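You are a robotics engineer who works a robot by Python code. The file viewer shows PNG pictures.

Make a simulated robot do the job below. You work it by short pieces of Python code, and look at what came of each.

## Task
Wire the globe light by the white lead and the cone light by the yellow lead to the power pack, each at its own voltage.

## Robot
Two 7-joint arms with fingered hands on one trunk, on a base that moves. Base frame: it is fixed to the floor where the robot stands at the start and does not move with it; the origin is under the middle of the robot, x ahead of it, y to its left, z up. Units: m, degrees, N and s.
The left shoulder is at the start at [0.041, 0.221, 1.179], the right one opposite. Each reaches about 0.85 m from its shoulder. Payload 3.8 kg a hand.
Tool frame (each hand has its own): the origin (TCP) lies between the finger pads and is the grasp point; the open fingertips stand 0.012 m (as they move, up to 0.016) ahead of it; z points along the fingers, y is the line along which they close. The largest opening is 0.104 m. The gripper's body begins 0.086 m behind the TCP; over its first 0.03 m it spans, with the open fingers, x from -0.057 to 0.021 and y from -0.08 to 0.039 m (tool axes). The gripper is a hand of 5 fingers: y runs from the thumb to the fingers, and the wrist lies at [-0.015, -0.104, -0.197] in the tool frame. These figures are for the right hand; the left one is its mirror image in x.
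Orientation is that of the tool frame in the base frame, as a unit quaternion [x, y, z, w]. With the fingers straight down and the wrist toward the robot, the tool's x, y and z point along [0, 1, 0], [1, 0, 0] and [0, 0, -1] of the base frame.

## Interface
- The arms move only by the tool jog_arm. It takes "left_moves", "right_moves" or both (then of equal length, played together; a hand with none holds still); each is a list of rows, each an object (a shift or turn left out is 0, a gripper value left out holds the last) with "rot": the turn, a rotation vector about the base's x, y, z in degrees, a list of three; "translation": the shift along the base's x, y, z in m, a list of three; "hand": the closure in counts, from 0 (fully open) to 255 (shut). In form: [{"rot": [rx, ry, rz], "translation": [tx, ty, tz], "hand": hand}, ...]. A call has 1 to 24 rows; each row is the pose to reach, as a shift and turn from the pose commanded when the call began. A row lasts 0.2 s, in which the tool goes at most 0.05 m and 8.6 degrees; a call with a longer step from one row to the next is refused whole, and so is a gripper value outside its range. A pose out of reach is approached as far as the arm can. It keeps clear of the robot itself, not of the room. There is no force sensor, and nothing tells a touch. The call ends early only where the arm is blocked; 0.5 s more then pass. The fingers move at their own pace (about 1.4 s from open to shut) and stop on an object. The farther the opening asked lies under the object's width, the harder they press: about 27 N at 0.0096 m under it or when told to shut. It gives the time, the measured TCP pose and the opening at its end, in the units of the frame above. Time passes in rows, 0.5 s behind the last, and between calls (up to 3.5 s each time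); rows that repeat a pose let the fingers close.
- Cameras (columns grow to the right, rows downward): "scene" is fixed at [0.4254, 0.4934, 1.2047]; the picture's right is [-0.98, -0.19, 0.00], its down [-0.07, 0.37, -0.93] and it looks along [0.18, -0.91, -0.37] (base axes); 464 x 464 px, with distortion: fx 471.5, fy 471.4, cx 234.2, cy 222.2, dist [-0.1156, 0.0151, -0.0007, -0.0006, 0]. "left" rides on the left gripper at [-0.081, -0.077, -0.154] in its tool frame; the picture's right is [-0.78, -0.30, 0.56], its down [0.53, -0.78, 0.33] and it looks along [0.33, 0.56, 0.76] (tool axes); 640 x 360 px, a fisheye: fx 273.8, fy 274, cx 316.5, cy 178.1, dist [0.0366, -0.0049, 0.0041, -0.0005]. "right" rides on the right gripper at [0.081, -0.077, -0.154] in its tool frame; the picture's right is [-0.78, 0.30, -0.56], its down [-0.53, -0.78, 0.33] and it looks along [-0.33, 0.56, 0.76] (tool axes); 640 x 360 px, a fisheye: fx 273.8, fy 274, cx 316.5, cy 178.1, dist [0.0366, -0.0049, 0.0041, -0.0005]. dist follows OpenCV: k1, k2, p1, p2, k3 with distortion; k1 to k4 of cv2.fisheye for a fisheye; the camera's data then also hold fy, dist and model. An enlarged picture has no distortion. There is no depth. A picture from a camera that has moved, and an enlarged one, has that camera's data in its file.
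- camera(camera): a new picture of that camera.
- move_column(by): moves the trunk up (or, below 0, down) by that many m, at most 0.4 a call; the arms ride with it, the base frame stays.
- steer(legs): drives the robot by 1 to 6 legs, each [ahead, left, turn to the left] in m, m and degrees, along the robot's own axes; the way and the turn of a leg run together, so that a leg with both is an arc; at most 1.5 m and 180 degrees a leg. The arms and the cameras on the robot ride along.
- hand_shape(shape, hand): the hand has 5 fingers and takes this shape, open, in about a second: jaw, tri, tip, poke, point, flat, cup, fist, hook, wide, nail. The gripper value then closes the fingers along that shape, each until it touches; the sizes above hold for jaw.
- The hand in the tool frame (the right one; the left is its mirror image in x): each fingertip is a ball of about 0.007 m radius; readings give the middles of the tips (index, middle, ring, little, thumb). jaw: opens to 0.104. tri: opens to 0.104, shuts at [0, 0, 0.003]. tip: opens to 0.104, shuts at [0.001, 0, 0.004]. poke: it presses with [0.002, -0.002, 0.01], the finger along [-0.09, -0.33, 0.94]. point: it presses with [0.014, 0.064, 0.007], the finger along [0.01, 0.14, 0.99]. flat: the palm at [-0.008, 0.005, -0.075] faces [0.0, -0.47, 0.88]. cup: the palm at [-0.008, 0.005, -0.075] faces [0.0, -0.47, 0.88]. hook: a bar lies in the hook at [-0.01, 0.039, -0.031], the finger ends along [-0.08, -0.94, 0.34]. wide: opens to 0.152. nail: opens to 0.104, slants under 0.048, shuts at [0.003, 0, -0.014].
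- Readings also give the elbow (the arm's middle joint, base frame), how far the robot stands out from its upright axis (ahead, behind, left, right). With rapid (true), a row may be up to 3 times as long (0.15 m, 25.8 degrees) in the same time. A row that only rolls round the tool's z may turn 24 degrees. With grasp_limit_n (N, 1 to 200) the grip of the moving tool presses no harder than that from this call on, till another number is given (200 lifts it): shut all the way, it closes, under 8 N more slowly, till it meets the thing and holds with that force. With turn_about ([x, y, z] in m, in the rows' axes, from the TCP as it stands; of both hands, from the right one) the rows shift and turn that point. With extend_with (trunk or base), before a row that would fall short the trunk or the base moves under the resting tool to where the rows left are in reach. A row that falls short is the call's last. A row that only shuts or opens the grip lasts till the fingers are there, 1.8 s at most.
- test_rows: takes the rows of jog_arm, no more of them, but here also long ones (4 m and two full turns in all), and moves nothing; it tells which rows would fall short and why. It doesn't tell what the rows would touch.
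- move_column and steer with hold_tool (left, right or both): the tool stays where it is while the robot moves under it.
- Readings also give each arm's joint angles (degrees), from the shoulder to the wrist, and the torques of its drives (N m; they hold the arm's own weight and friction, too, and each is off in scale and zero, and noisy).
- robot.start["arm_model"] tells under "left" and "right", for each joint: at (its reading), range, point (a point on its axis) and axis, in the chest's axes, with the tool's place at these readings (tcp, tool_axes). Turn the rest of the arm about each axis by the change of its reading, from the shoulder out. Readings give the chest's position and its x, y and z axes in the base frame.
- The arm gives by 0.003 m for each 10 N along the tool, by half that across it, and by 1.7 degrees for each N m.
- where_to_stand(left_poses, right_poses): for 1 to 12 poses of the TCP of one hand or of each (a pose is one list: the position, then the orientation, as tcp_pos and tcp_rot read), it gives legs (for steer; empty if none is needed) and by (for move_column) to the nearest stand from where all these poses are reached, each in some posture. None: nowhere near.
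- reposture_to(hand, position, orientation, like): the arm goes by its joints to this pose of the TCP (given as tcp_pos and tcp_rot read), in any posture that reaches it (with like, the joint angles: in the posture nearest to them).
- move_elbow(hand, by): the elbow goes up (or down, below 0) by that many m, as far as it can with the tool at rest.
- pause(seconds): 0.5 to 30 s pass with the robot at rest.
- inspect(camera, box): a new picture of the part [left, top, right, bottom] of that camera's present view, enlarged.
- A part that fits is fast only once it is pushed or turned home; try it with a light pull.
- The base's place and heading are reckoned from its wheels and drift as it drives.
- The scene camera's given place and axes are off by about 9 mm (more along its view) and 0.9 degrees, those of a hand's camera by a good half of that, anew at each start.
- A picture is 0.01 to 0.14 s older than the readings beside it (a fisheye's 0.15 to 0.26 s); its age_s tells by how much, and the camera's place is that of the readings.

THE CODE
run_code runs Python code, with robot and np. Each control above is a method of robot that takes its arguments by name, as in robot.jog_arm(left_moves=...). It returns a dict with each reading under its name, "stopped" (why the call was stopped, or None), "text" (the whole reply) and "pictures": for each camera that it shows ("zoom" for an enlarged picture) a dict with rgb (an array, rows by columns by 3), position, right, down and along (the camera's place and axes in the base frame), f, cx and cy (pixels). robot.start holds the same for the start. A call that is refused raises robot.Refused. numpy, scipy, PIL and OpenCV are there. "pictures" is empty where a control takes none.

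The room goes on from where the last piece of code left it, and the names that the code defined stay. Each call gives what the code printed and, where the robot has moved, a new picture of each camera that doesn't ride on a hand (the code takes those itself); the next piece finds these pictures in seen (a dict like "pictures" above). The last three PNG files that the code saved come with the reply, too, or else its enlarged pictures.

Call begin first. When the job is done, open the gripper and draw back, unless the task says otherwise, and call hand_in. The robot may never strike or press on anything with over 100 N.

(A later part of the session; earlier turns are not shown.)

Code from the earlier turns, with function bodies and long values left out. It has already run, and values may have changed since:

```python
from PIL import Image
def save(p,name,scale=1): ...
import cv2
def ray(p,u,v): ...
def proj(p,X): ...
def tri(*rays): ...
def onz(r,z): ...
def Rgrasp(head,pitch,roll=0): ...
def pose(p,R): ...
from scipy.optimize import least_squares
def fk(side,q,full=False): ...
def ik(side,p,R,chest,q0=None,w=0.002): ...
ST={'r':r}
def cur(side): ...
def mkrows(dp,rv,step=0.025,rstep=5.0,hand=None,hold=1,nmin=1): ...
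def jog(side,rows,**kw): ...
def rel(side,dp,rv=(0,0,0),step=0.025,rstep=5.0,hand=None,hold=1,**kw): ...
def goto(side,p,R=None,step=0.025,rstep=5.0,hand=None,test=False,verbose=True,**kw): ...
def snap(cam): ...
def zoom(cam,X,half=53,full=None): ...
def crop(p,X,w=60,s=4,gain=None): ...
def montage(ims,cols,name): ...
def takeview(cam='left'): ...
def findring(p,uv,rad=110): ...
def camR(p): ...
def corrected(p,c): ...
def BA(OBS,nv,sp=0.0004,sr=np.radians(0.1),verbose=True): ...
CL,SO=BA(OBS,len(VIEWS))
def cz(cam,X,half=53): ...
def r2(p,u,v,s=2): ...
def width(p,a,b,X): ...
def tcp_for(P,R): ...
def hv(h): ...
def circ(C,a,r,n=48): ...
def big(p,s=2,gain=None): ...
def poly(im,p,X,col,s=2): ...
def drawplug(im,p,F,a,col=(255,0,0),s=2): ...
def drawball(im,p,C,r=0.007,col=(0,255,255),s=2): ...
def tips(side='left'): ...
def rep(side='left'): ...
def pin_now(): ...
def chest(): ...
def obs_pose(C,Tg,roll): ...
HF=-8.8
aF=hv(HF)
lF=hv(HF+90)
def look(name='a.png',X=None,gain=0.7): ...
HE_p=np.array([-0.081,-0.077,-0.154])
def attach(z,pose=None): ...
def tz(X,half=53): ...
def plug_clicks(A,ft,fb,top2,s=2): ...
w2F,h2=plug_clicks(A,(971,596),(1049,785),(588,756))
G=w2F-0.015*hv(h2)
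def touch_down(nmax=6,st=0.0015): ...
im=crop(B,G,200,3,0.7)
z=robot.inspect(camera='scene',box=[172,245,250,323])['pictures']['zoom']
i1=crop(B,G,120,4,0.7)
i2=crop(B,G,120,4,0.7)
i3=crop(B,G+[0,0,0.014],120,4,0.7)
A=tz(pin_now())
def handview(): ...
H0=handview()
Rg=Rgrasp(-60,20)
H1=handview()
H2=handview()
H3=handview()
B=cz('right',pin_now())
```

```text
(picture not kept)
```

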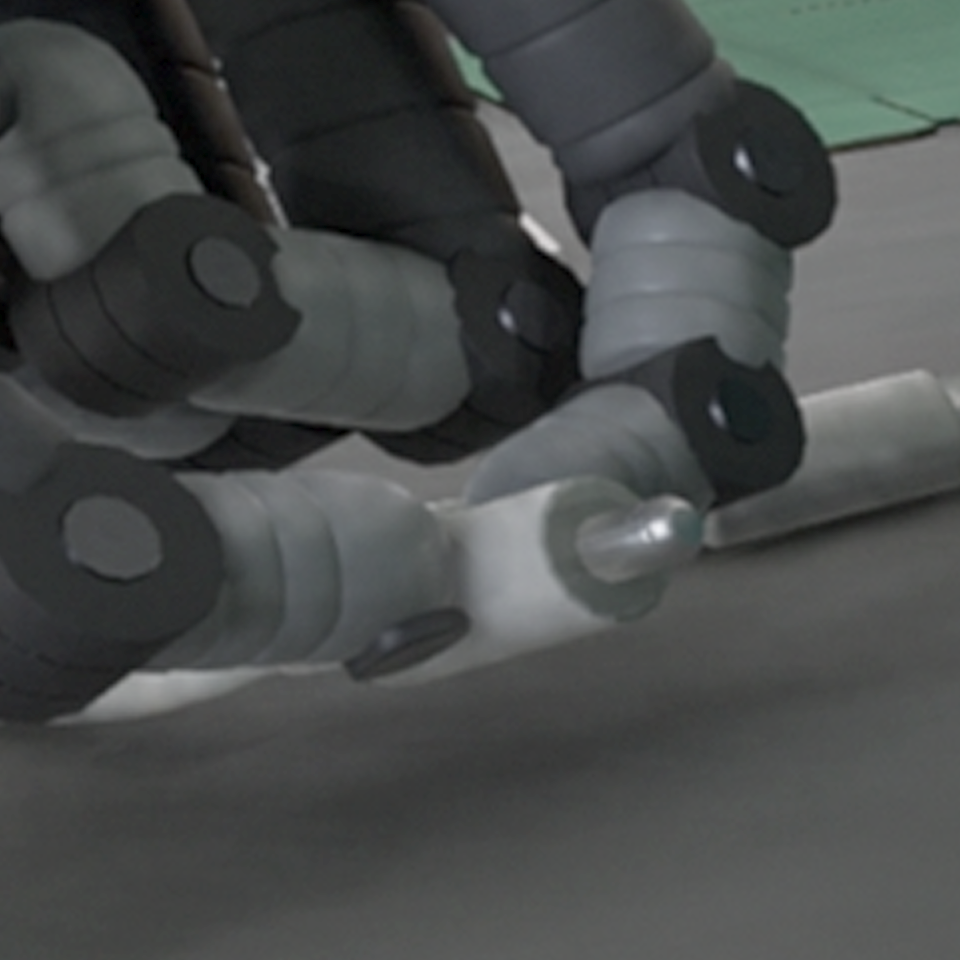

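```python
jog('left',[{'hand':255}]*3,grasp_limit_n=5); rep()
rel('left',[0,0,-0.009],step=0.003); rep()
jog('left',[{'hand':190}]); rep()
rel('left',[0,0,0.05],step=0.01)
Rg=Rgrasp(0,20)
goto('left',[0.72,-0.11,0.83],Rg)
Lf=attach(snap('left')); save(Lf,'a.png',2)
save(robot.inspect(camera='scene',box=[40,240,280,464])['pictures']['zoom'],'b.png',2)
```

```text
[ 0.7054 -0.1978  0.7651] gap 0.0054 [[-0.0039, 0.0088, -0.0138], [-0.0041, -0.0144, -0.0138]] tq [11.15, 7.18, 7.24, 3.12, -0.42, 0.5, -0.01]
[ 0.7065 -0.1969  0.7574] gap 0.0054 [[-0.0039, 0.0088, -0.0138], [-0.0037, -0.0129, -0.0143]] tq [11.34, 6.71, 6.85, 3.03, -0.49, 0.48, 0.0]
[ 0.7066 -0.1971  0.7574] gap 0.0256 [[-0.0023, 0.0199, -0.0144], [-0.0029, -0.0224, -0.015]] tq [10.87, 7.24, 7.21, 3.2, -0.4, 0.52, -0.03]
left at [ 0.7198 -0.1108  0.8307] err [-0.0002 -0.0008  0.0007] rot err 0.56 q [61.0, 44.5, -39.9, 91.5, 17.6, -105.1, 115.0] elbow [0.3483, -0.0802, 0.9386] gap 0.0256
at 134 s; pictures: scene, a.png, b.png
```

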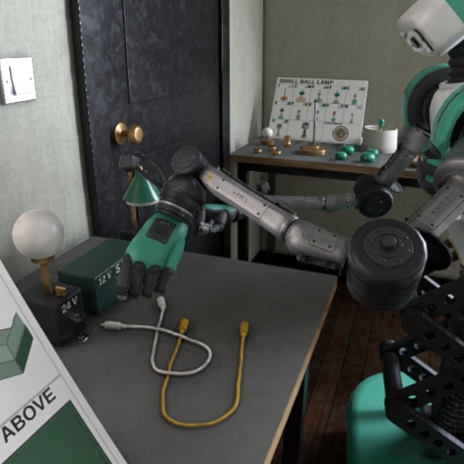

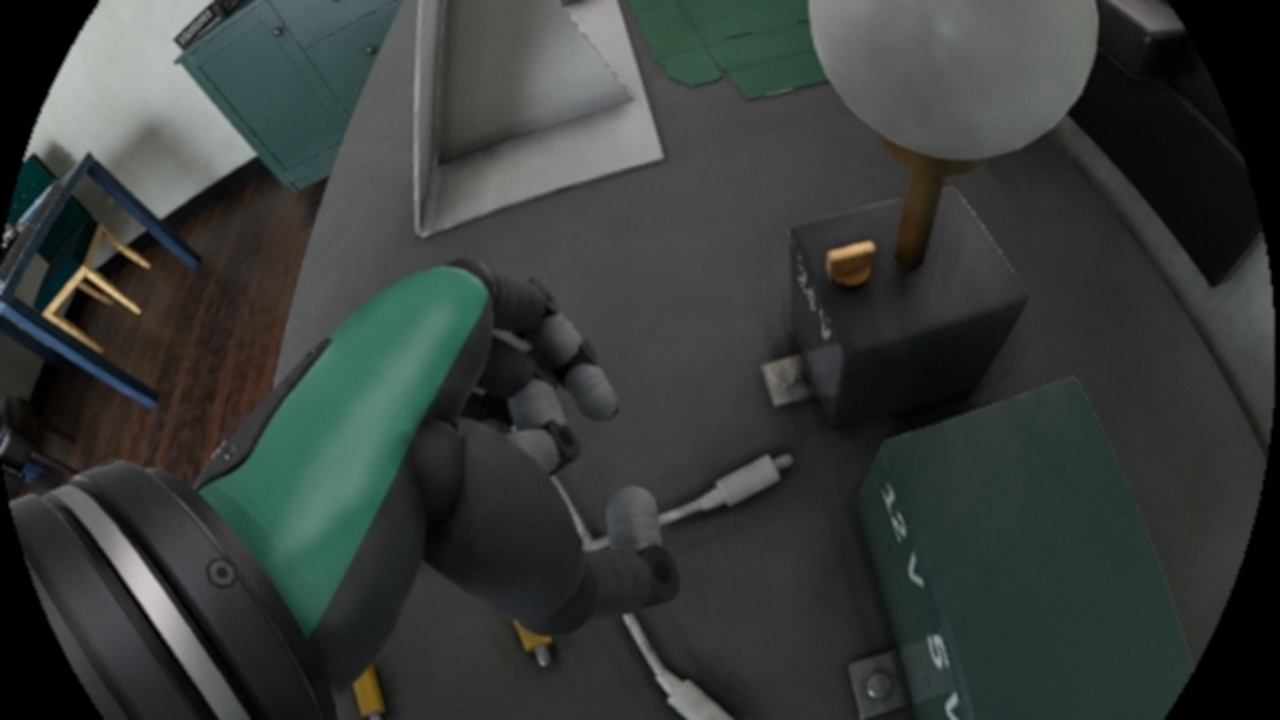

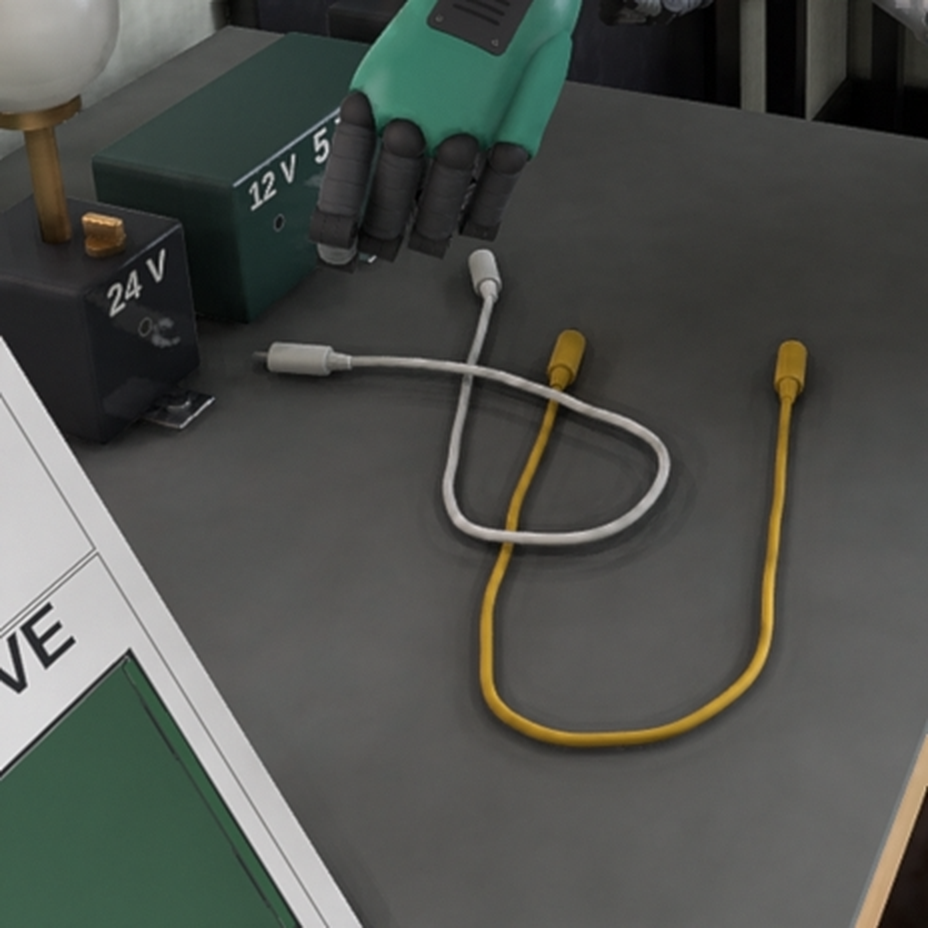

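```python
for k in ['globe','p12','p24','cone']:
    for roll in (0,-20):
        R=Rgrasp(HF,20,roll); p=tcp_for(SO[k]-0.016*aF,R)
        q,e,pts=ik('left',p,R,chest(),ST['r']['left_joint angles'])
        c=p+R.apply(HE_p)-SO[k]
        print(k,roll,np.round(q),round(e,4),'elbow',pts[3].round(2),'cam depth/left/up',np.round([c@aF,c@lF,c[2]],3))
ZP=0.7665
w1F=onz(r2(Lf,773,469),ZP); w1B=onz(r2(Lf,722,494),ZP); h1=np.degrees(np.arctan2(*(w1F-w1B)[[1,0]])); print(w1F,w1B,h1)
Rg=Rgrasp(h1,20); G=w1F-0.016*hv(h1)
goto('left',tcp_for(G+[0,0,0.05],Rg),Rg)
goto('left',tcp_for(G+[0,0,0.016],Rg),Rg,step=0.01); rep()
A=handview(); im=big(A,2,0.8); drawplug(im,A,w1F,hv(h1))
for i in (0,4): drawball(im,A,tips()[i])
Image.fromarray(im).save('a.png'); save(snap('right'),'b.png',2)
```

```text
globe 0 [ 74.  43. -58.  68.  27. -81. 109.] 0.0 elbow [ 0.38 -0.09  0.97] cam depth/left/up [ 0.01  -0.076  0.158]
globe -20 [ 84.  47. -69.  59.  56. -74. 104.] 0.0 elbow [ 0.38 -0.07  1.01] cam depth/left/up [ 0.01  -0.017  0.175]
p12 0 [ 80.  41. -70.  77.  30. -90. 122.] 0.0 elbow [ 0.39 -0.1   0.98] cam depth/left/up [ 0.01  -0.076  0.158]
p12 -20 [ 85.  46. -73.  73.  54. -79. 119.] 0.0 elbow [ 0.38 -0.08  1.  ] cam depth/left/up [ 0.01  -0.017  0.175]
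p24 0 [ 87.  32. -82.  79.  36. -96. 134.] 0.0 elbow [ 0.42 -0.14  1.  ] cam depth/left/up [ 0.01  -0.076  0.158]
p24 -20 [ 86.  39. -77.  80.  53. -85. 131.] 0.0 elbow [ 0.4  -0.11  1.  ] cam depth/left/up [ 0.01  -0.017  0.175]
cone 0 [ 92.  20. -91.  76.  43. -99. 143.] 0.0 elbow [ 0.45 -0.2   1.01] cam depth/left/up [ 0.01  -0.076  0.158]
cone -20 [ 88.  29. -80.  80.  52. -90. 141.] 0.0 elbow [ 0.43 -0.15  1.  ] cam depth/left/up [ 0.01  -0.017  0.175]
[ 0.7705 -0.1125  0.7665] [ 0.7451 -0.1141  0.7665] 3.602510706917878
left at [ 0.7562 -0.1135  0.8022] err [-0.0007 -0.0011 -0.0003] rot err 0.42 q [65.6, 36.2, -43.0, 76.4, 12.9, -100.9, 115.2] elbow [0.3738, -0.1148, 0.9353] gap 0.0256
left at [ 0.7579 -0.1119  0.7687] err [0.001  0.0005 0.0002] rot err 0.21 q [63.5, 36.1, -44.9, 74.2, 12.6, -96.6, 118.1] elbow [0.3713, -0.1133, 0.9223] gap 0.0256
[ 0.7579 -0.1119  0.7687] gap 0.0256 [[-0.0023, 0.0199, -0.0144], [-0.003, -0.0219, -0.0136]] tq [14.13, 4.43, 5.11, 4.13, -0.69, -0.02, -0.06]
at 137 s; pictures: scene, a.png, b.png
```

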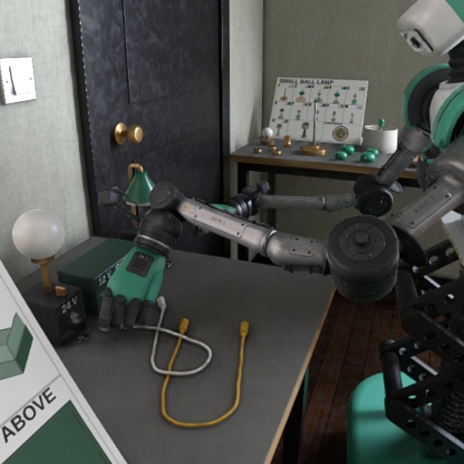

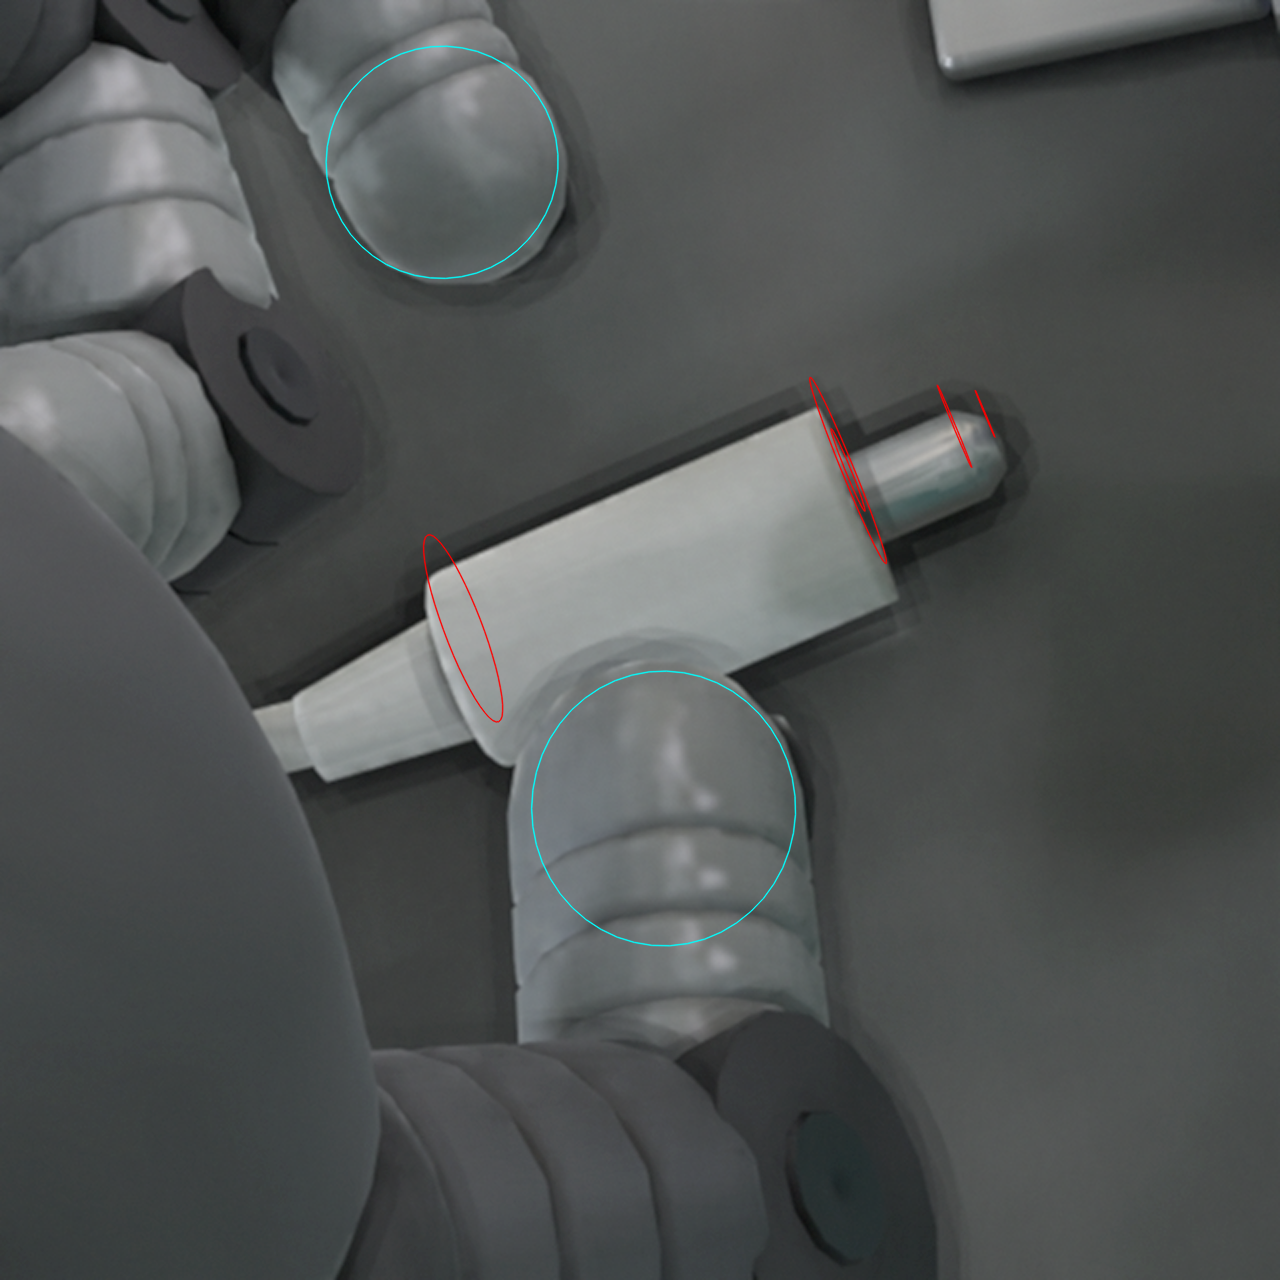

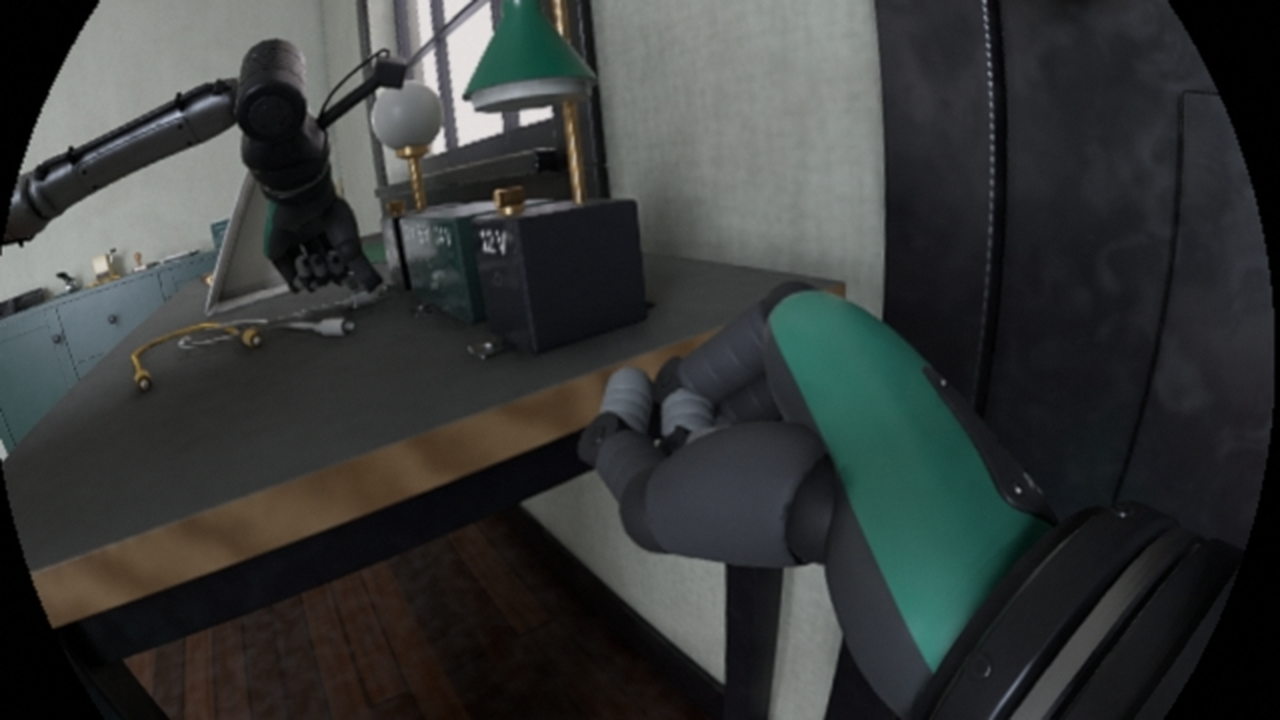

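```python
w1F,h1=plug_clicks(A,(818,408),(898,600),(432,575)); print(w1F,h1)
G=w1F-0.0165*hv(h1); d=G-pin_now(); print(d)
def rbox(X,half=53):
    full=snap('right'); u,v=proj(full,X)[0]; l=int(np.clip(u-half,0,639-2*half)); t=int(np.clip(v-half,0,359-2*half)); return [l,t,l+2*half,t+2*half]
def rz(box): return robot.inspect(camera='right',box=box)['pictures']['zoom']
def gray(p): return cv2.cvtColor(np.asarray(p['rgb']).astype(np.uint8),cv2.COLOR_RGB2GRAY).astype(np.float32)
def track(p0,p1,uv,w=(40,25),m=40):
    u,v=int(uv[0]),int(uv[1]); T=gray(p0)[v-w[1]:v+w[1],u-w[0]:u+w[0]]; S=gray(p1)[v-w[1]-m:v+w[1]+m,u-w[0]-m:u+w[0]+m]
    c=cv2.matchTemplate(S,T,cv2.TM_CCOEFF_NORMED); j,i=np.unravel_index(c.argmax(),c.shape)
    def sub(a,b,c_): return 0.5*(a-c_)/(a-2*b+c_)
    di=sub(*c[j,i-1:i+2]) if 0<i<c.shape[1]-1 else 0; dj=sub(*c[j-1:j+2,i]) if 0<j<c.shape[0]-1 else 0
    return np.array([i+di-m,j+dj-m]),c.max()
def touch_down(nmax=6,st=0.0015):
    box=rbox(pin_now()); p0=rz(box); ims=[]
    for k in range(nmax):
        X=pin_now()+[0,0,0.012]; uv=proj(p0,X)[0]; dn=proj(p0,X-[0,0,0.001])[0]-uv
        rel('left',[0,0,-st],step=0.004); p1=rz(box); s,c=track(p0,p1,uv); mm=s@dn/(dn@dn); p0=p1
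        print(k,pin_now(),'moved mm',round(mm,2),round(c,2),ST['r']['left_joint torques'])
        if mm<st*1000*0.45: break
    return p1
rel('left',[d[0],d[1],-0.005],step=0.004); print(pin_now())
B=touch_down(7)
montage([crop(B,G,120,4,0.6),big(handview(),1.5,0.8)],2,'a.png')
```

```text
[ 0.7705 -0.1147  0.7665] 4.704360385117855
[-0.0015 -0.003  -0.0162]
[ 0.7551 -0.1156  0.778 ]
0 [ 0.7533 -0.1158  0.7771] moved mm 0.28 0.96 [14.37, 3.38, 5.35, 3.67, -0.78, 0.03, -0.03]
at 138 s; pictures: scene, a.png
```

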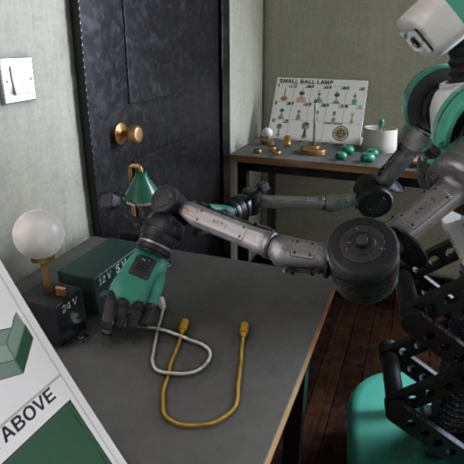

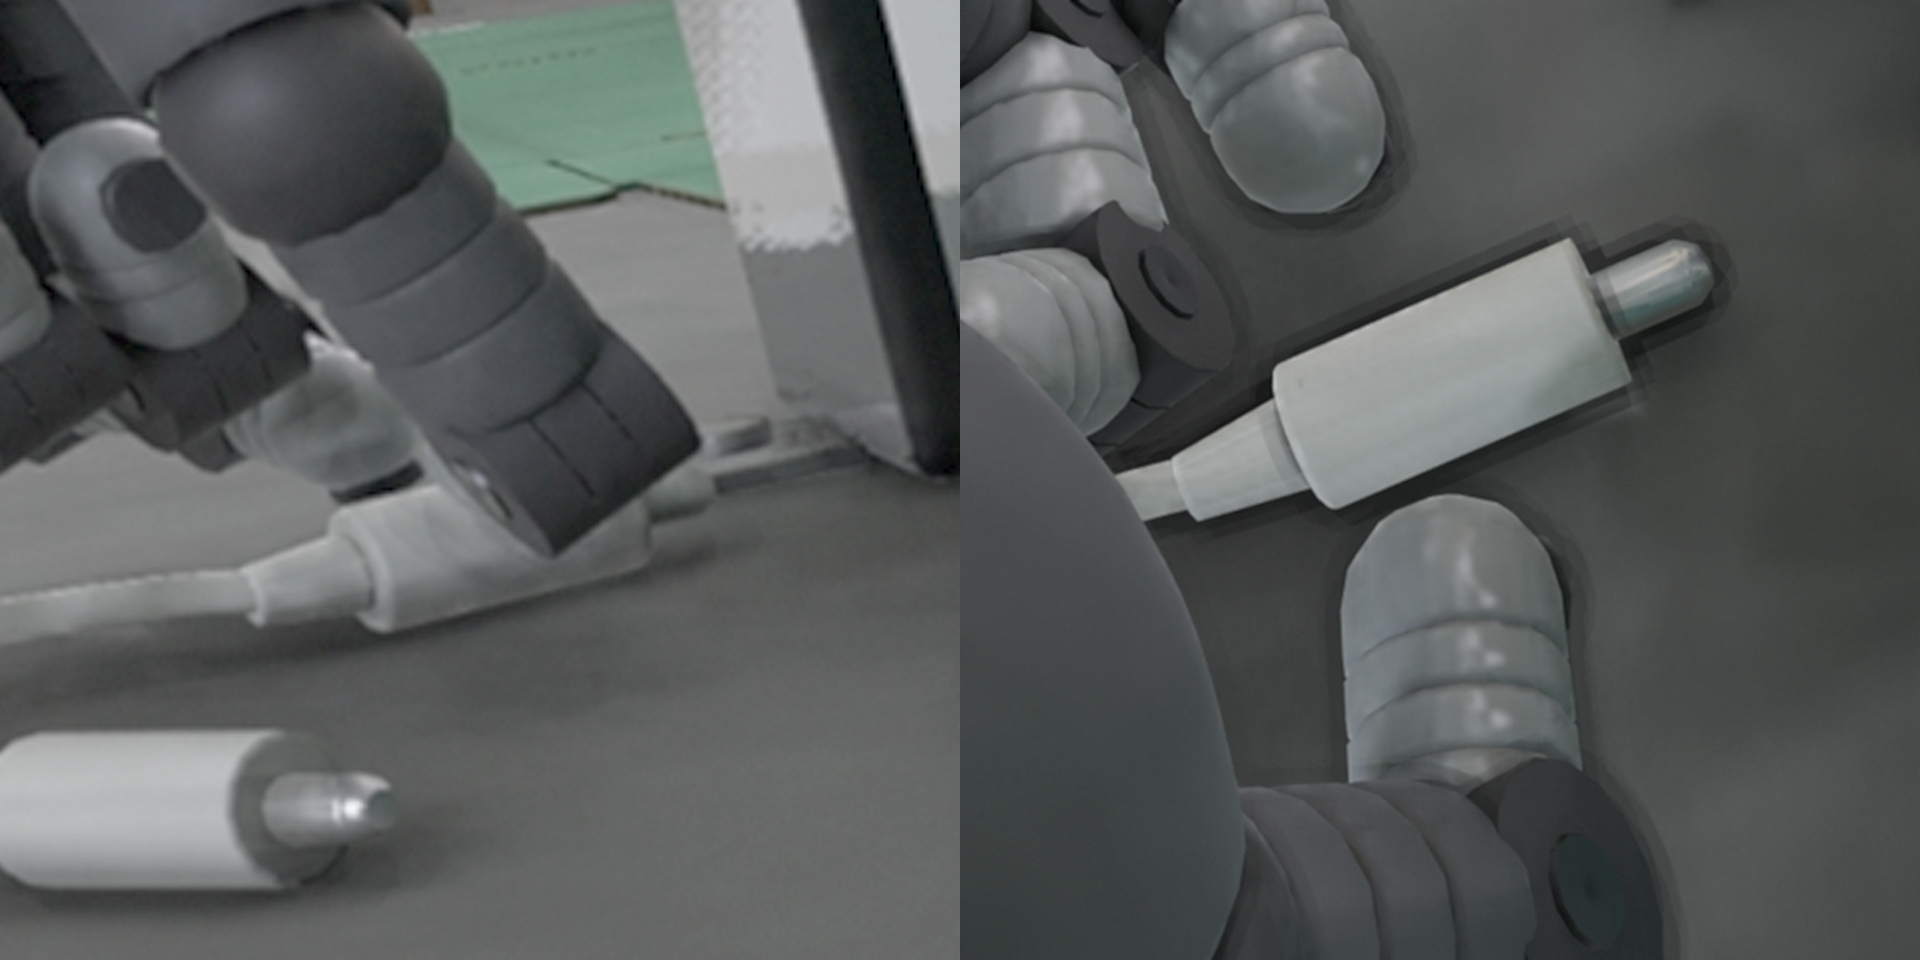

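```python
def touch_down(nmax=6,st=0.0015,lim=1.7):
    box=rbox(pin_now()); p0=rz(box); short=0; hist=[]
    for k in range(nmax):
        X=pin_now()+[0,0,0.012]; uv=proj(p0,X)[0]; dn=proj(p0,X-[0,0,0.001])[0]-uv
        rel('left',[0,0,-st],step=0.004); p1=rz(box); s,c=track(p0,p1,uv); mm=s@dn/(dn@dn); p0=p1
        hist.append(st*1000-mm); short=sum(hist[-2:])
        print(k,pin_now(),'moved mm',round(mm,2),round(c,2),ST['r']['left_joint torques'])
        if short>lim: break
    return p1
rel('left',[0,0,-0.003],step=0.004); print(pin_now())
B=touch_down(6)
montage([crop(B,G,120,4,0.6),big(handview(),1.5,0.8)],2,'a.png')
```

```text
[ 0.7531 -0.1162  0.7723]
0 [ 0.7535 -0.1157  0.7718] moved mm 2.1 0.94 [14.09, 4.4, 5.14, 4.05, -0.8, -0.05, 0.01]
1 [ 0.7538 -0.1155  0.7687] moved mm 0.42 0.96 [14.02, 3.52, 5.03, 3.71, -0.76, 0.07, 0.03]
2 [ 0.7543 -0.1154  0.7683] moved mm 1.7 0.99 [14.24, 3.68, 5.17, 3.95, -0.76, 0.01, -0.05]
3 [ 0.7544 -0.1166  0.768 ] moved mm 2.06 0.99 [13.31, 3.67, 4.59, 3.25, -0.45, -0.12, -0.15]
4 [ 0.7539 -0.1164  0.7677] moved mm 0.05 0.99 [11.75, 3.5, 4.25, 2.49, -0.36, -0.33, -0.16]
5 [ 0.7544 -0.1171  0.7675] moved mm 0.79 0.99 [10.62, 4.93, 4.21, 2.4, -0.24, -0.18, -0.18]
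at 142 s; pictures: scene, a.png
```

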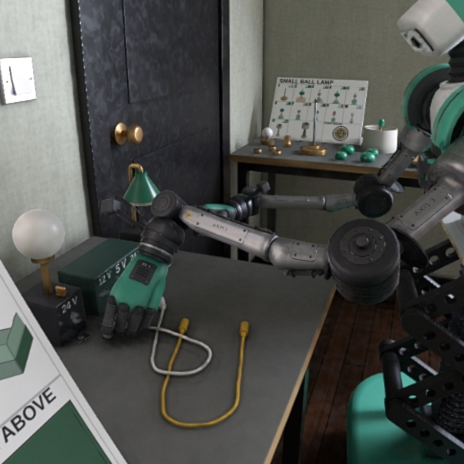

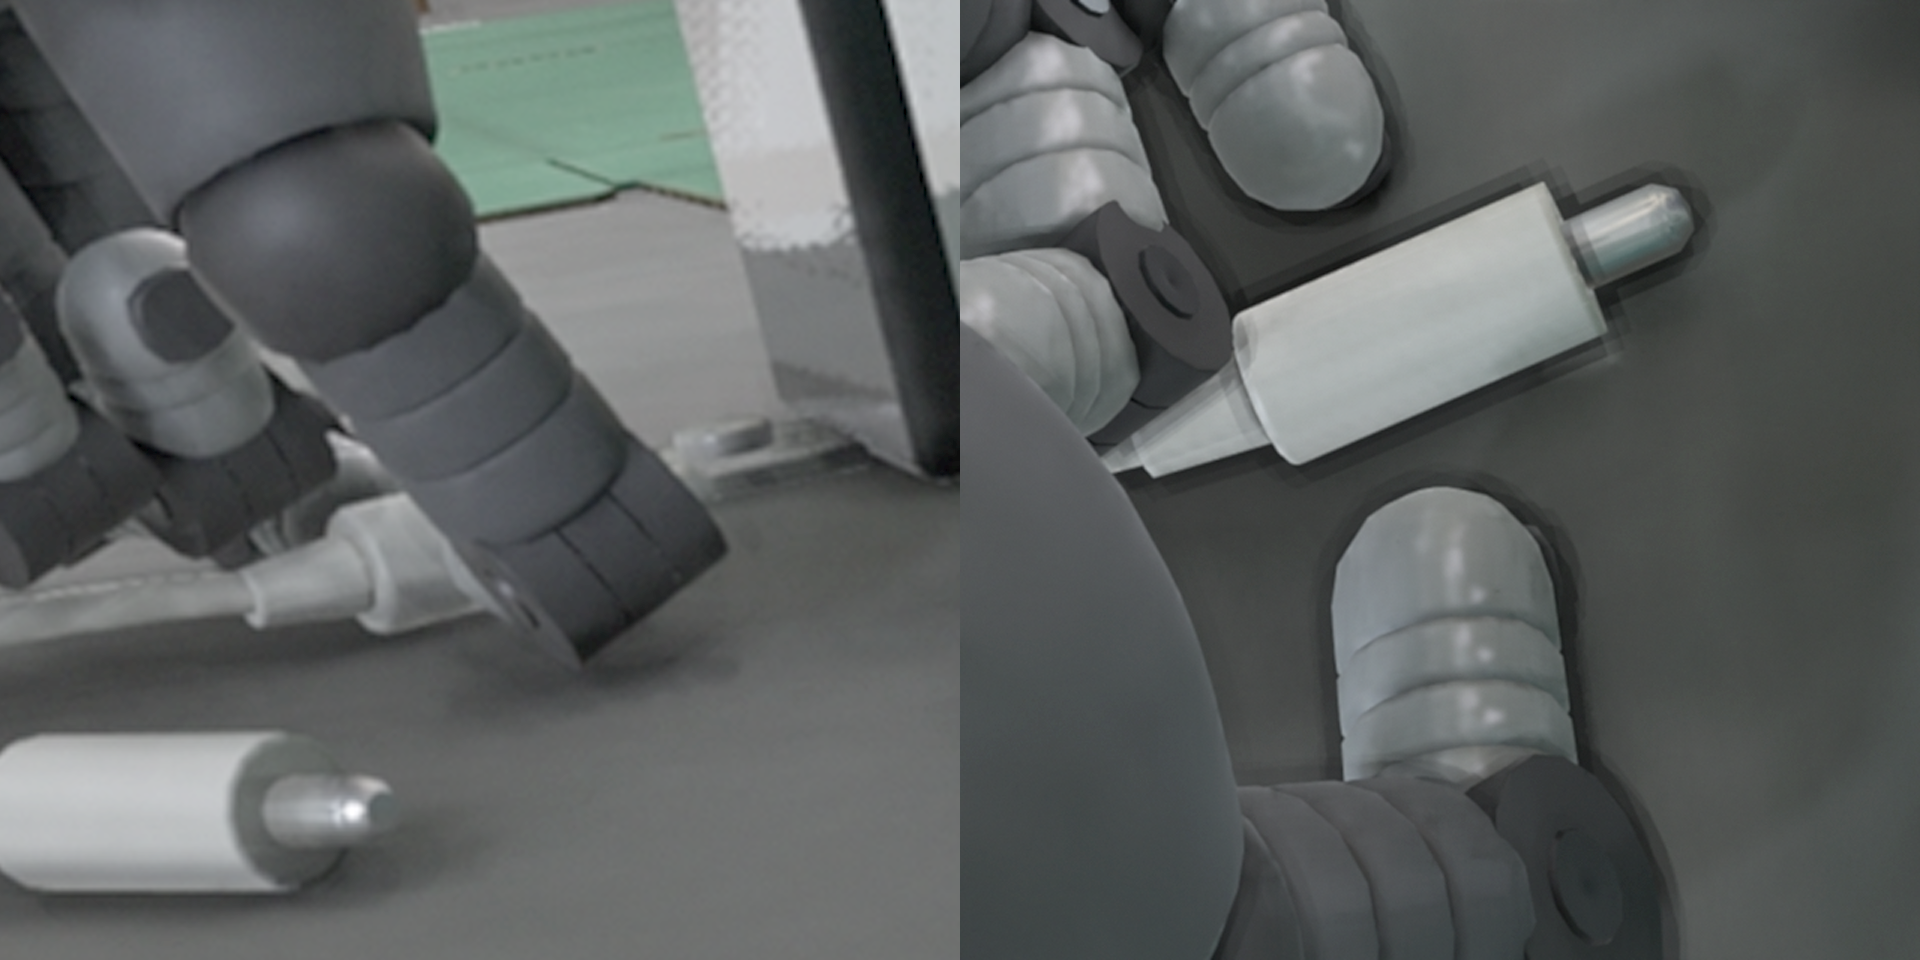

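```python
rel('left',[0.0005,0.002,0.0045],step=0.003); rep()
rel('left',[0,0,-0.001],step=0.003); rep()
i0=handview()
jog('left',[{'hand':255}],grasp_limit_n=5); rep()
i1=handview()
rel('left',[-0.004,0,0.016],step=0.008); rep()
i2=handview()
B=cz('right',pin_now())
montage([big(h,1.5,0.8) for h in (i0,i1,i2)]+[crop(B,pin_now(),120,4,0.6)],2,'a.png')
```

```text
[ 0.7573 -0.1132  0.7541] gap 0.0267 [[-0.0023, 0.0214, -0.0138], [-0.0003, -0.0205, -0.015]] tq [13.85, 4.93, 4.51, 3.4, -0.74, -0.15, -0.07]
[ 0.7571 -0.1127  0.754 ] gap 0.0271 [[-0.0023, 0.0214, -0.0138], [-0.002, -0.0204, -0.0152]] tq [13.71, 4.42, 4.81, 3.81, -0.72, 0.08, -0.02]
[ 0.7574 -0.1128  0.7537] gap 0.0072 [[-0.0036, 0.0094, -0.0142], [-0.003, -0.0129, -0.0152]] tq [14.52, 3.5, 5.04, 4.15, -0.74, -0.03, -0.05]
[ 0.7538 -0.1125  0.7693] gap 0.0071 [[-0.0036, 0.0094, -0.0142], [-0.003, -0.0129, -0.0152]] tq [14.62, 4.24, 5.12, 3.87, -0.75, -0.02, -0.03]
at 146 s; pictures: scene, a.png
```

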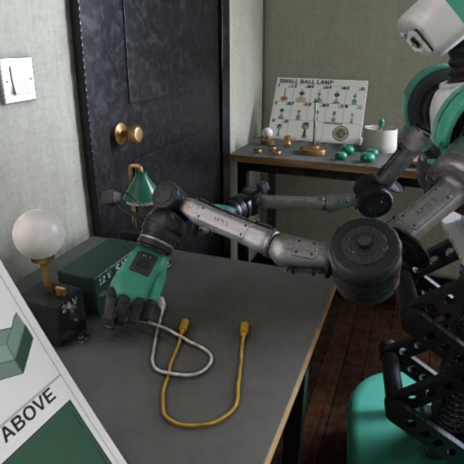

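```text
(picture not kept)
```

```python
import itertools
def fist_clear(p,R):
    C=np.array(list(itertools.product((-0.058,0.028),(-0.052,0.041),(-0.129,-0.012))))
    W=p+R.apply(C); return (-( (W-np.array([0.388,-0.377,0]))@lF)).min()
Rg=Rgrasp(-5,20)
goto('left',tcp_for([0.72,-0.14,0.815],Rg),Rg,step=0.01)
Rg=Rgrasp(-30,20,-10)
goto('left',tcp_for([0.69,-0.29,0.815],Rg),Rg,step=0.012,rstep=3)
Ri=Rgrasp(HF,20,-20)
goto('left',tcp_for(SO['p24']-0.055*aF,Ri),Ri,step=0.008,rstep=3); rep()
p,R=obs_pose([0.585,-0.59,0.825],[0.77,-0.22,0.8],-45); print(p,fist_clear(p,R))
if fist_clear(p,R)>0.02: goto('right',p,R,step=0.01)
H=handview(); B=cz('right',SO['p24']-0.02*aF); S=zoom('left',SO['p24']-0.02*aF,full=attach(snap('left'))); S=attach(S)
montage([big(S,1.5,0.6),crop(B,SO['p24']-0.02*aF,160,3,0.6)],2,'a.png'); save(snap('right'),'b.png',2); save(snap('left'),'c.png',2)
```

```text
left at [ 0.7218 -0.1381  0.8022] err [-0.0007  0.0011  0.0012] rot err 0.55 q [59.4, 43.3, -43.1, 92.0, 17.2, -101.5, 114.9] elbow [0.3461, -0.0843, 0.9282] gap 0.0069
left at [ 0.6908 -0.2934  0.7994] err [-0.0006 -0.0009 -0.0016] rot err 0.41 q [56.4, 38.3, -43.7, 104.9, 25.5, -98.3, 107.1] elbow [0.351, -0.1047, 0.9035] gap 0.0069
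left at [ 0.7231 -0.265   0.788 ] err [ 0.     -0.0005 -0.0003] rot err 0.54 q [58.3, 33.0, -38.6, 91.8, 27.5, -101.0, 119.1] elbow [0.3624, -0.126, 0.9024] gap 0.0069
[ 0.7231 -0.265   0.788 ] gap 0.0069 [[-0.0036, 0.0094, -0.0142], [-0.003, -0.0129, -0.0152]] tq [13.38, 3.01, 5.38, 4.5, -0.46, 0.19, 0.02]
[ 0.7091 -0.4769  0.7355] 0.03676435238445866
right at [ 0.7082 -0.4773  0.7359] err [-0.0009 -0.0004  0.0004] rot err 0.25 q [34.0, 10.5, -20.2, 71.2, 103.6, -39.7, -45.4] elbow [0.295, -0.7547, 0.8089] gap 0.0958
at 155 s; pictures: scene, a.png, b.png, c.png
```

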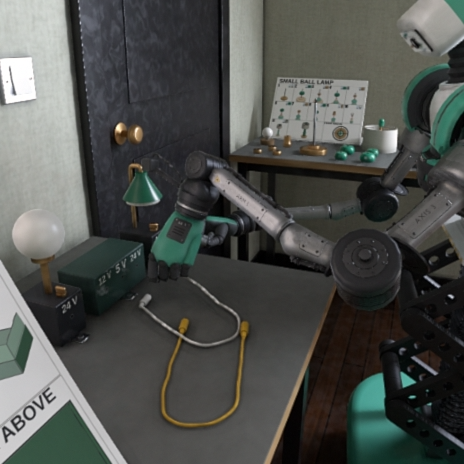

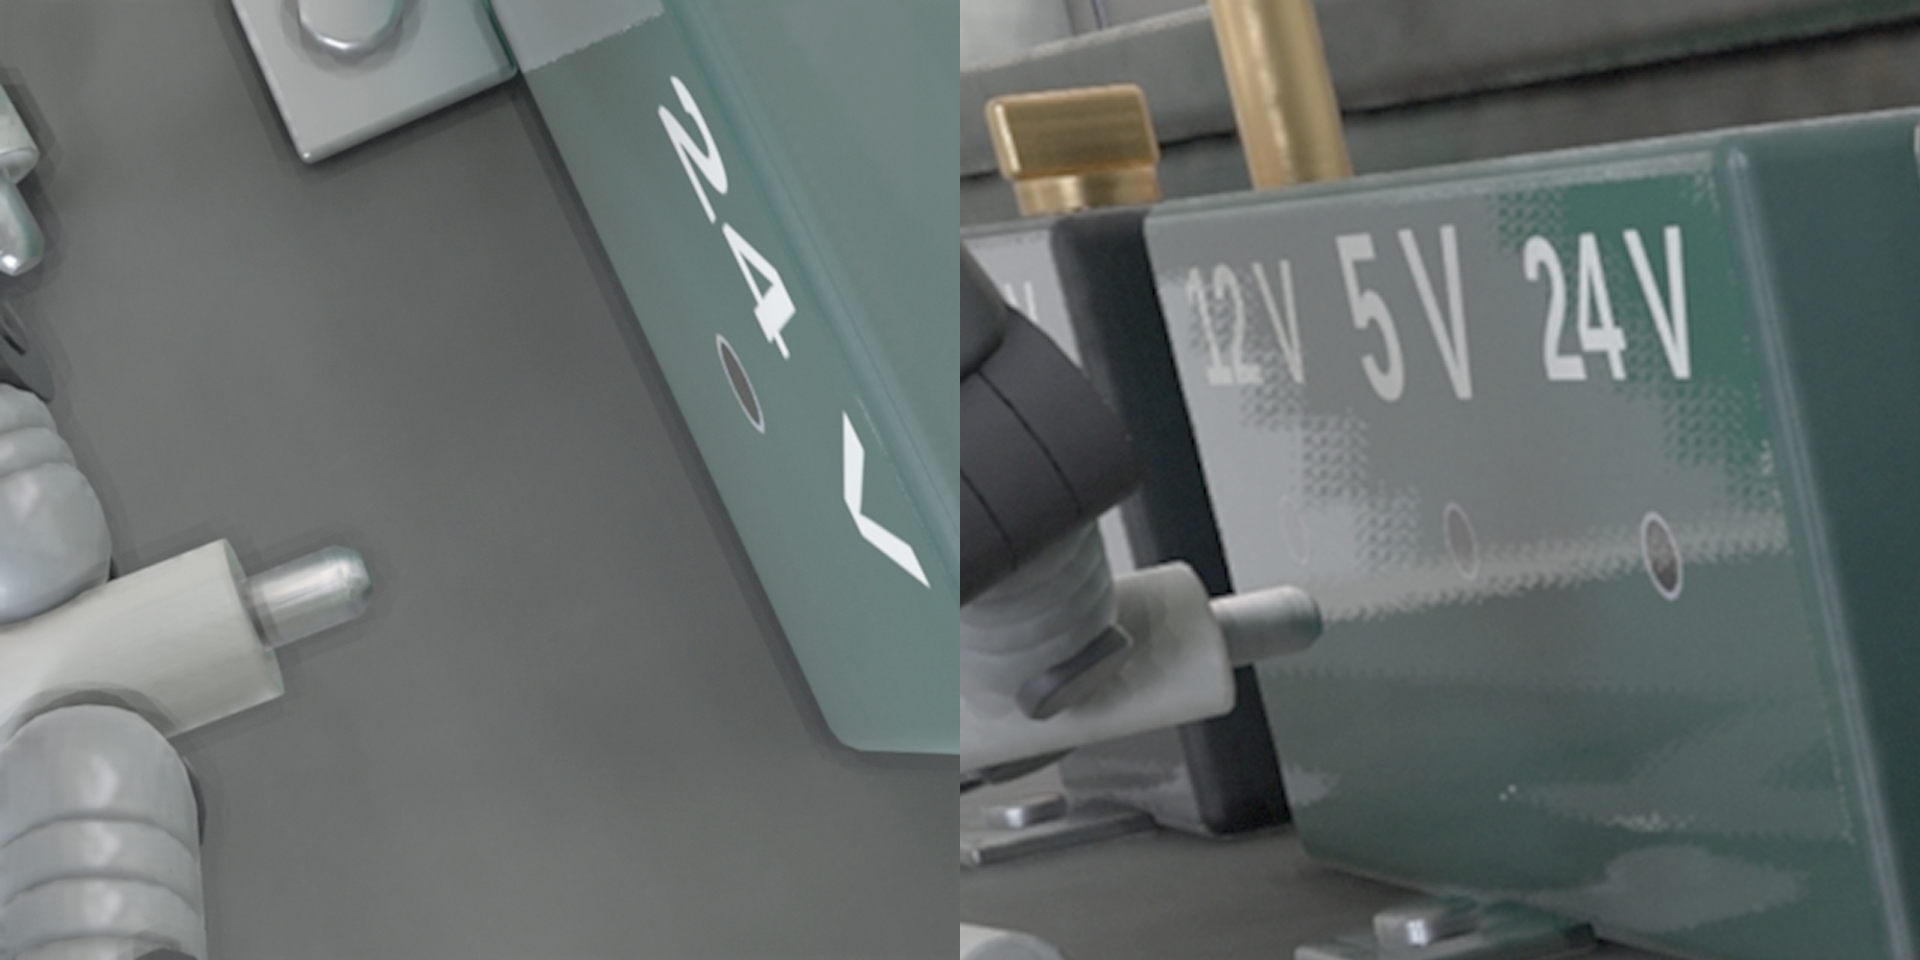

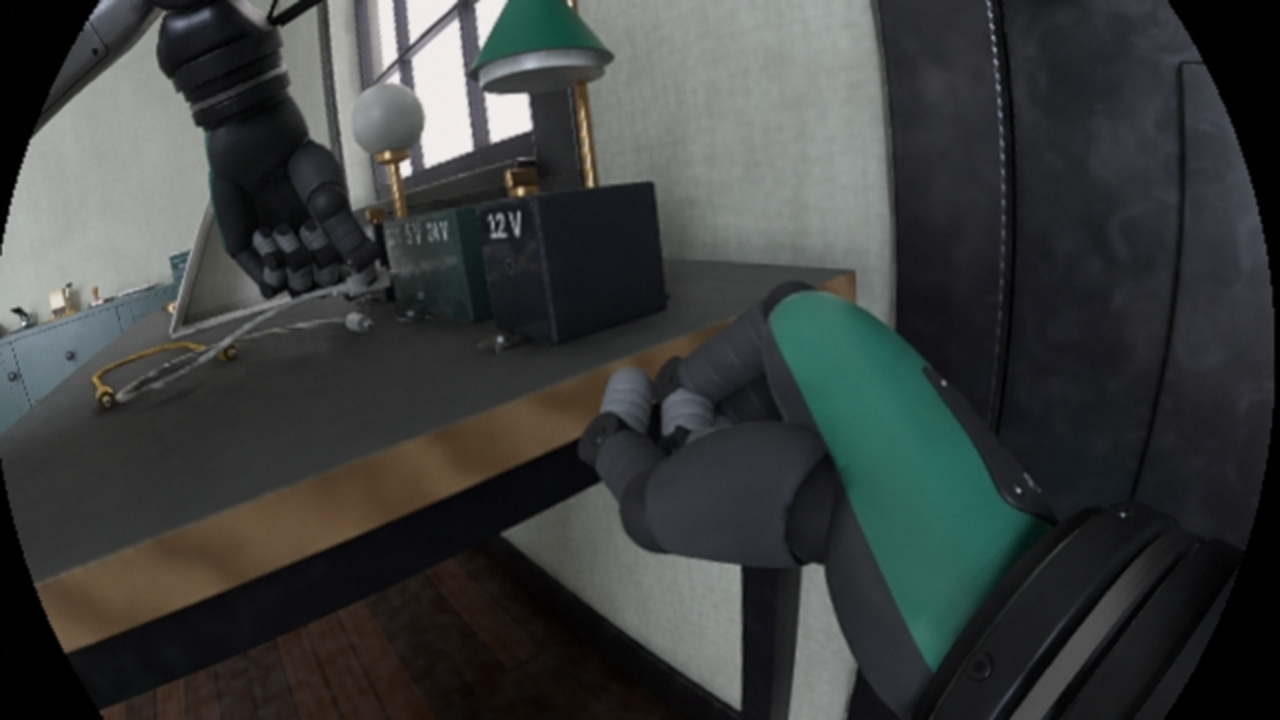

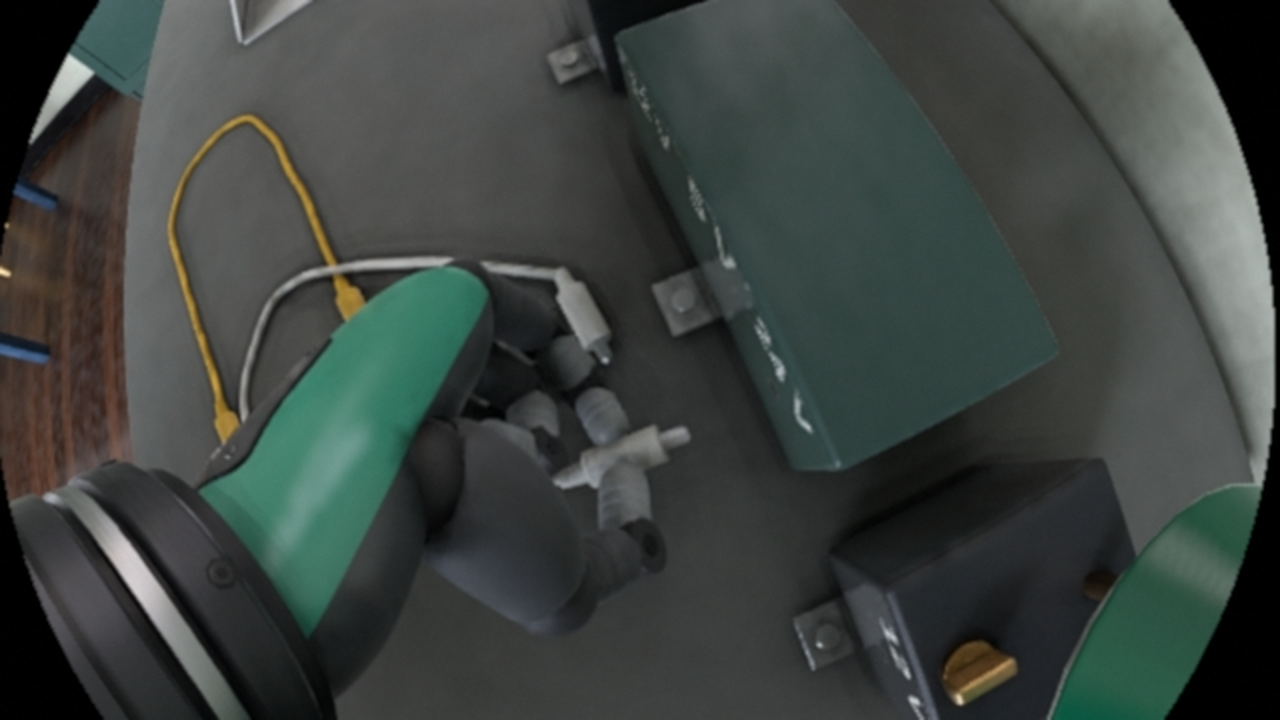

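```python
def uncrop(p,X,w,s,u,v):
    c=proj(p,np.array(X))[0]; return np.array([u/s+c[0]-w,v/s+c[1]-w])
def unbig(u,v,s): return np.array([(u+.5)/s-.5,(v+.5)/s-.5])
def anchor(p,X,uv):
    o,d=ray(p,*uv); v=X-o; q=dict(p); q['position']=o+(v-d*(v@d)); return q
def ff(v): return np.array([v@aF,v@lF,v[2]])
def sil(p,F,a,t,r):
    C=F+a*t; n=np.cross(a,C-p['position']); n/=np.linalg.norm(n); return C+n*r,C-n*r
def fitplug(obs,F0,a0,fitr=False):
    # obs: (picture, kind, uv); kinds: 'side' body silhouette, 'pin' pin silhouette, 'F' front centre, 'T' tip centre
    def un(x): 
        a=np.array([np.cos(x[3])*np.cos(x[4]),np.sin(x[3])*np.cos(x[4]),np.sin(x[4])]); return x[:3],a
    def f(x):
        F,a=un(x); res=[]
        for p,k,uv in obs:
            o,d=ray(p,*uv)
            if k in('side','pin'):
                n=np.cross(a,d); n/=np.linalg.norm(n); res.append(abs((F-o)@n)-(x[5] if k=='side' else x[6]))
            else:
                X=F+(x[7]*a if k=='T' else 0); res+=list(np.cross(X-o,d)*0.5)
        res+=[(x[5]-0.0062)*0.1,(x[6]-0.00275)*0.1,(x[7]-0.0095)*0.1]
        return np.array(res)*1000
    s=least_squares(f,np.r_[F0,np.arctan2(a0[1],a0[0]),np.arcsin(a0[2]),0.0062,0.00275,0.0095],x_scale=[1e-3]*3+[.02,.02]+[1e-3]*3)
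    F,a=un(s.x); print('head %.1f elev %.1f'%tuple(np.degrees(s.x[3:5])),'dims',s.x[5:],'rms mm',np.sqrt(np.mean(s.fun**2)).round(3))
    return F,a,F+a*s.x[7]
K='p24'; Xc=SO[K]-0.02*aF
Sa=anchor(S,SO[K],unbig(740.5,384,1.5)); Ba=anchor(B,SO[K],uncrop(B,Xc,160,3,702,556))
print('anchor shifts',ff(Sa['position']-S['position']),ff(Ba['position']-B['position']))
lu=lambda u,v:unbig(u,v,1.5); ru=lambda u,v:uncrop(B,Xc,160,3,u-960,v)
obs=[(Sa,'F',lu(253.5,616)),(Sa,'T',lu(368,573)),(Sa,'side',lu(120,579)),(Sa,'side',lu(222,540)),(Sa,'side',lu(180,735)),(Sa,'side',lu(282,692)),
(Ba,'F',ru(1210,636)),(Ba,'T',ru(1320,616)),(Ba,'side',ru(1118,576)),(Ba,'side',ru(1180,563)),(Ba,'side',ru(965,764)),(Ba,'side',ru(1222,713))]
F,a,T=fitplug(obs,pin_now()+0.016*aF,aF)
print('tip',ff(T-SO[K])*1000,'front',ff(F-SO[K])*1000,'pinch',ff(pin_now()-SO[K])*1000)
RB,RP,LP=0.0062,0.00275,0.0095
i1=big(Sa,1.5,0.6); drawplug(i1,Sa,F,a,s=1.5); poly(i1,Sa,circ(SO[K],aF,0.0032),(255,0,0),1.5); poly(i1,Sa,np.array([SO[K],SO[K]-0.06*aF]),(0,255,0),1.5)
i2=big(Ba,3,0.6); drawplug(i2,Ba,F,a,s=3); poly(i2,Ba,circ(SO[K],aF,0.0032),(255,0,0),3); poly(i2,Ba,np.array([SO[K],SO[K]-0.06*aF]),(0,255,0),3)
montage([i1,i2[480:1440,480:1440]],2,'a.png')
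```

```text
anchor shifts [-0.0008  0.0017  0.    ] [ 0.0024 -0.0001  0.0096]
head -10.2 elev 0.8 dims [0.0061 0.0027 0.009 ] rms mm 0.062
tip [-30.593   -2.0234   0.4085] front [-39.5732  -1.7974   0.2881] pinch [-54.8733  -0.5697   0.0159]
at 155 s; pictures: a.png
```

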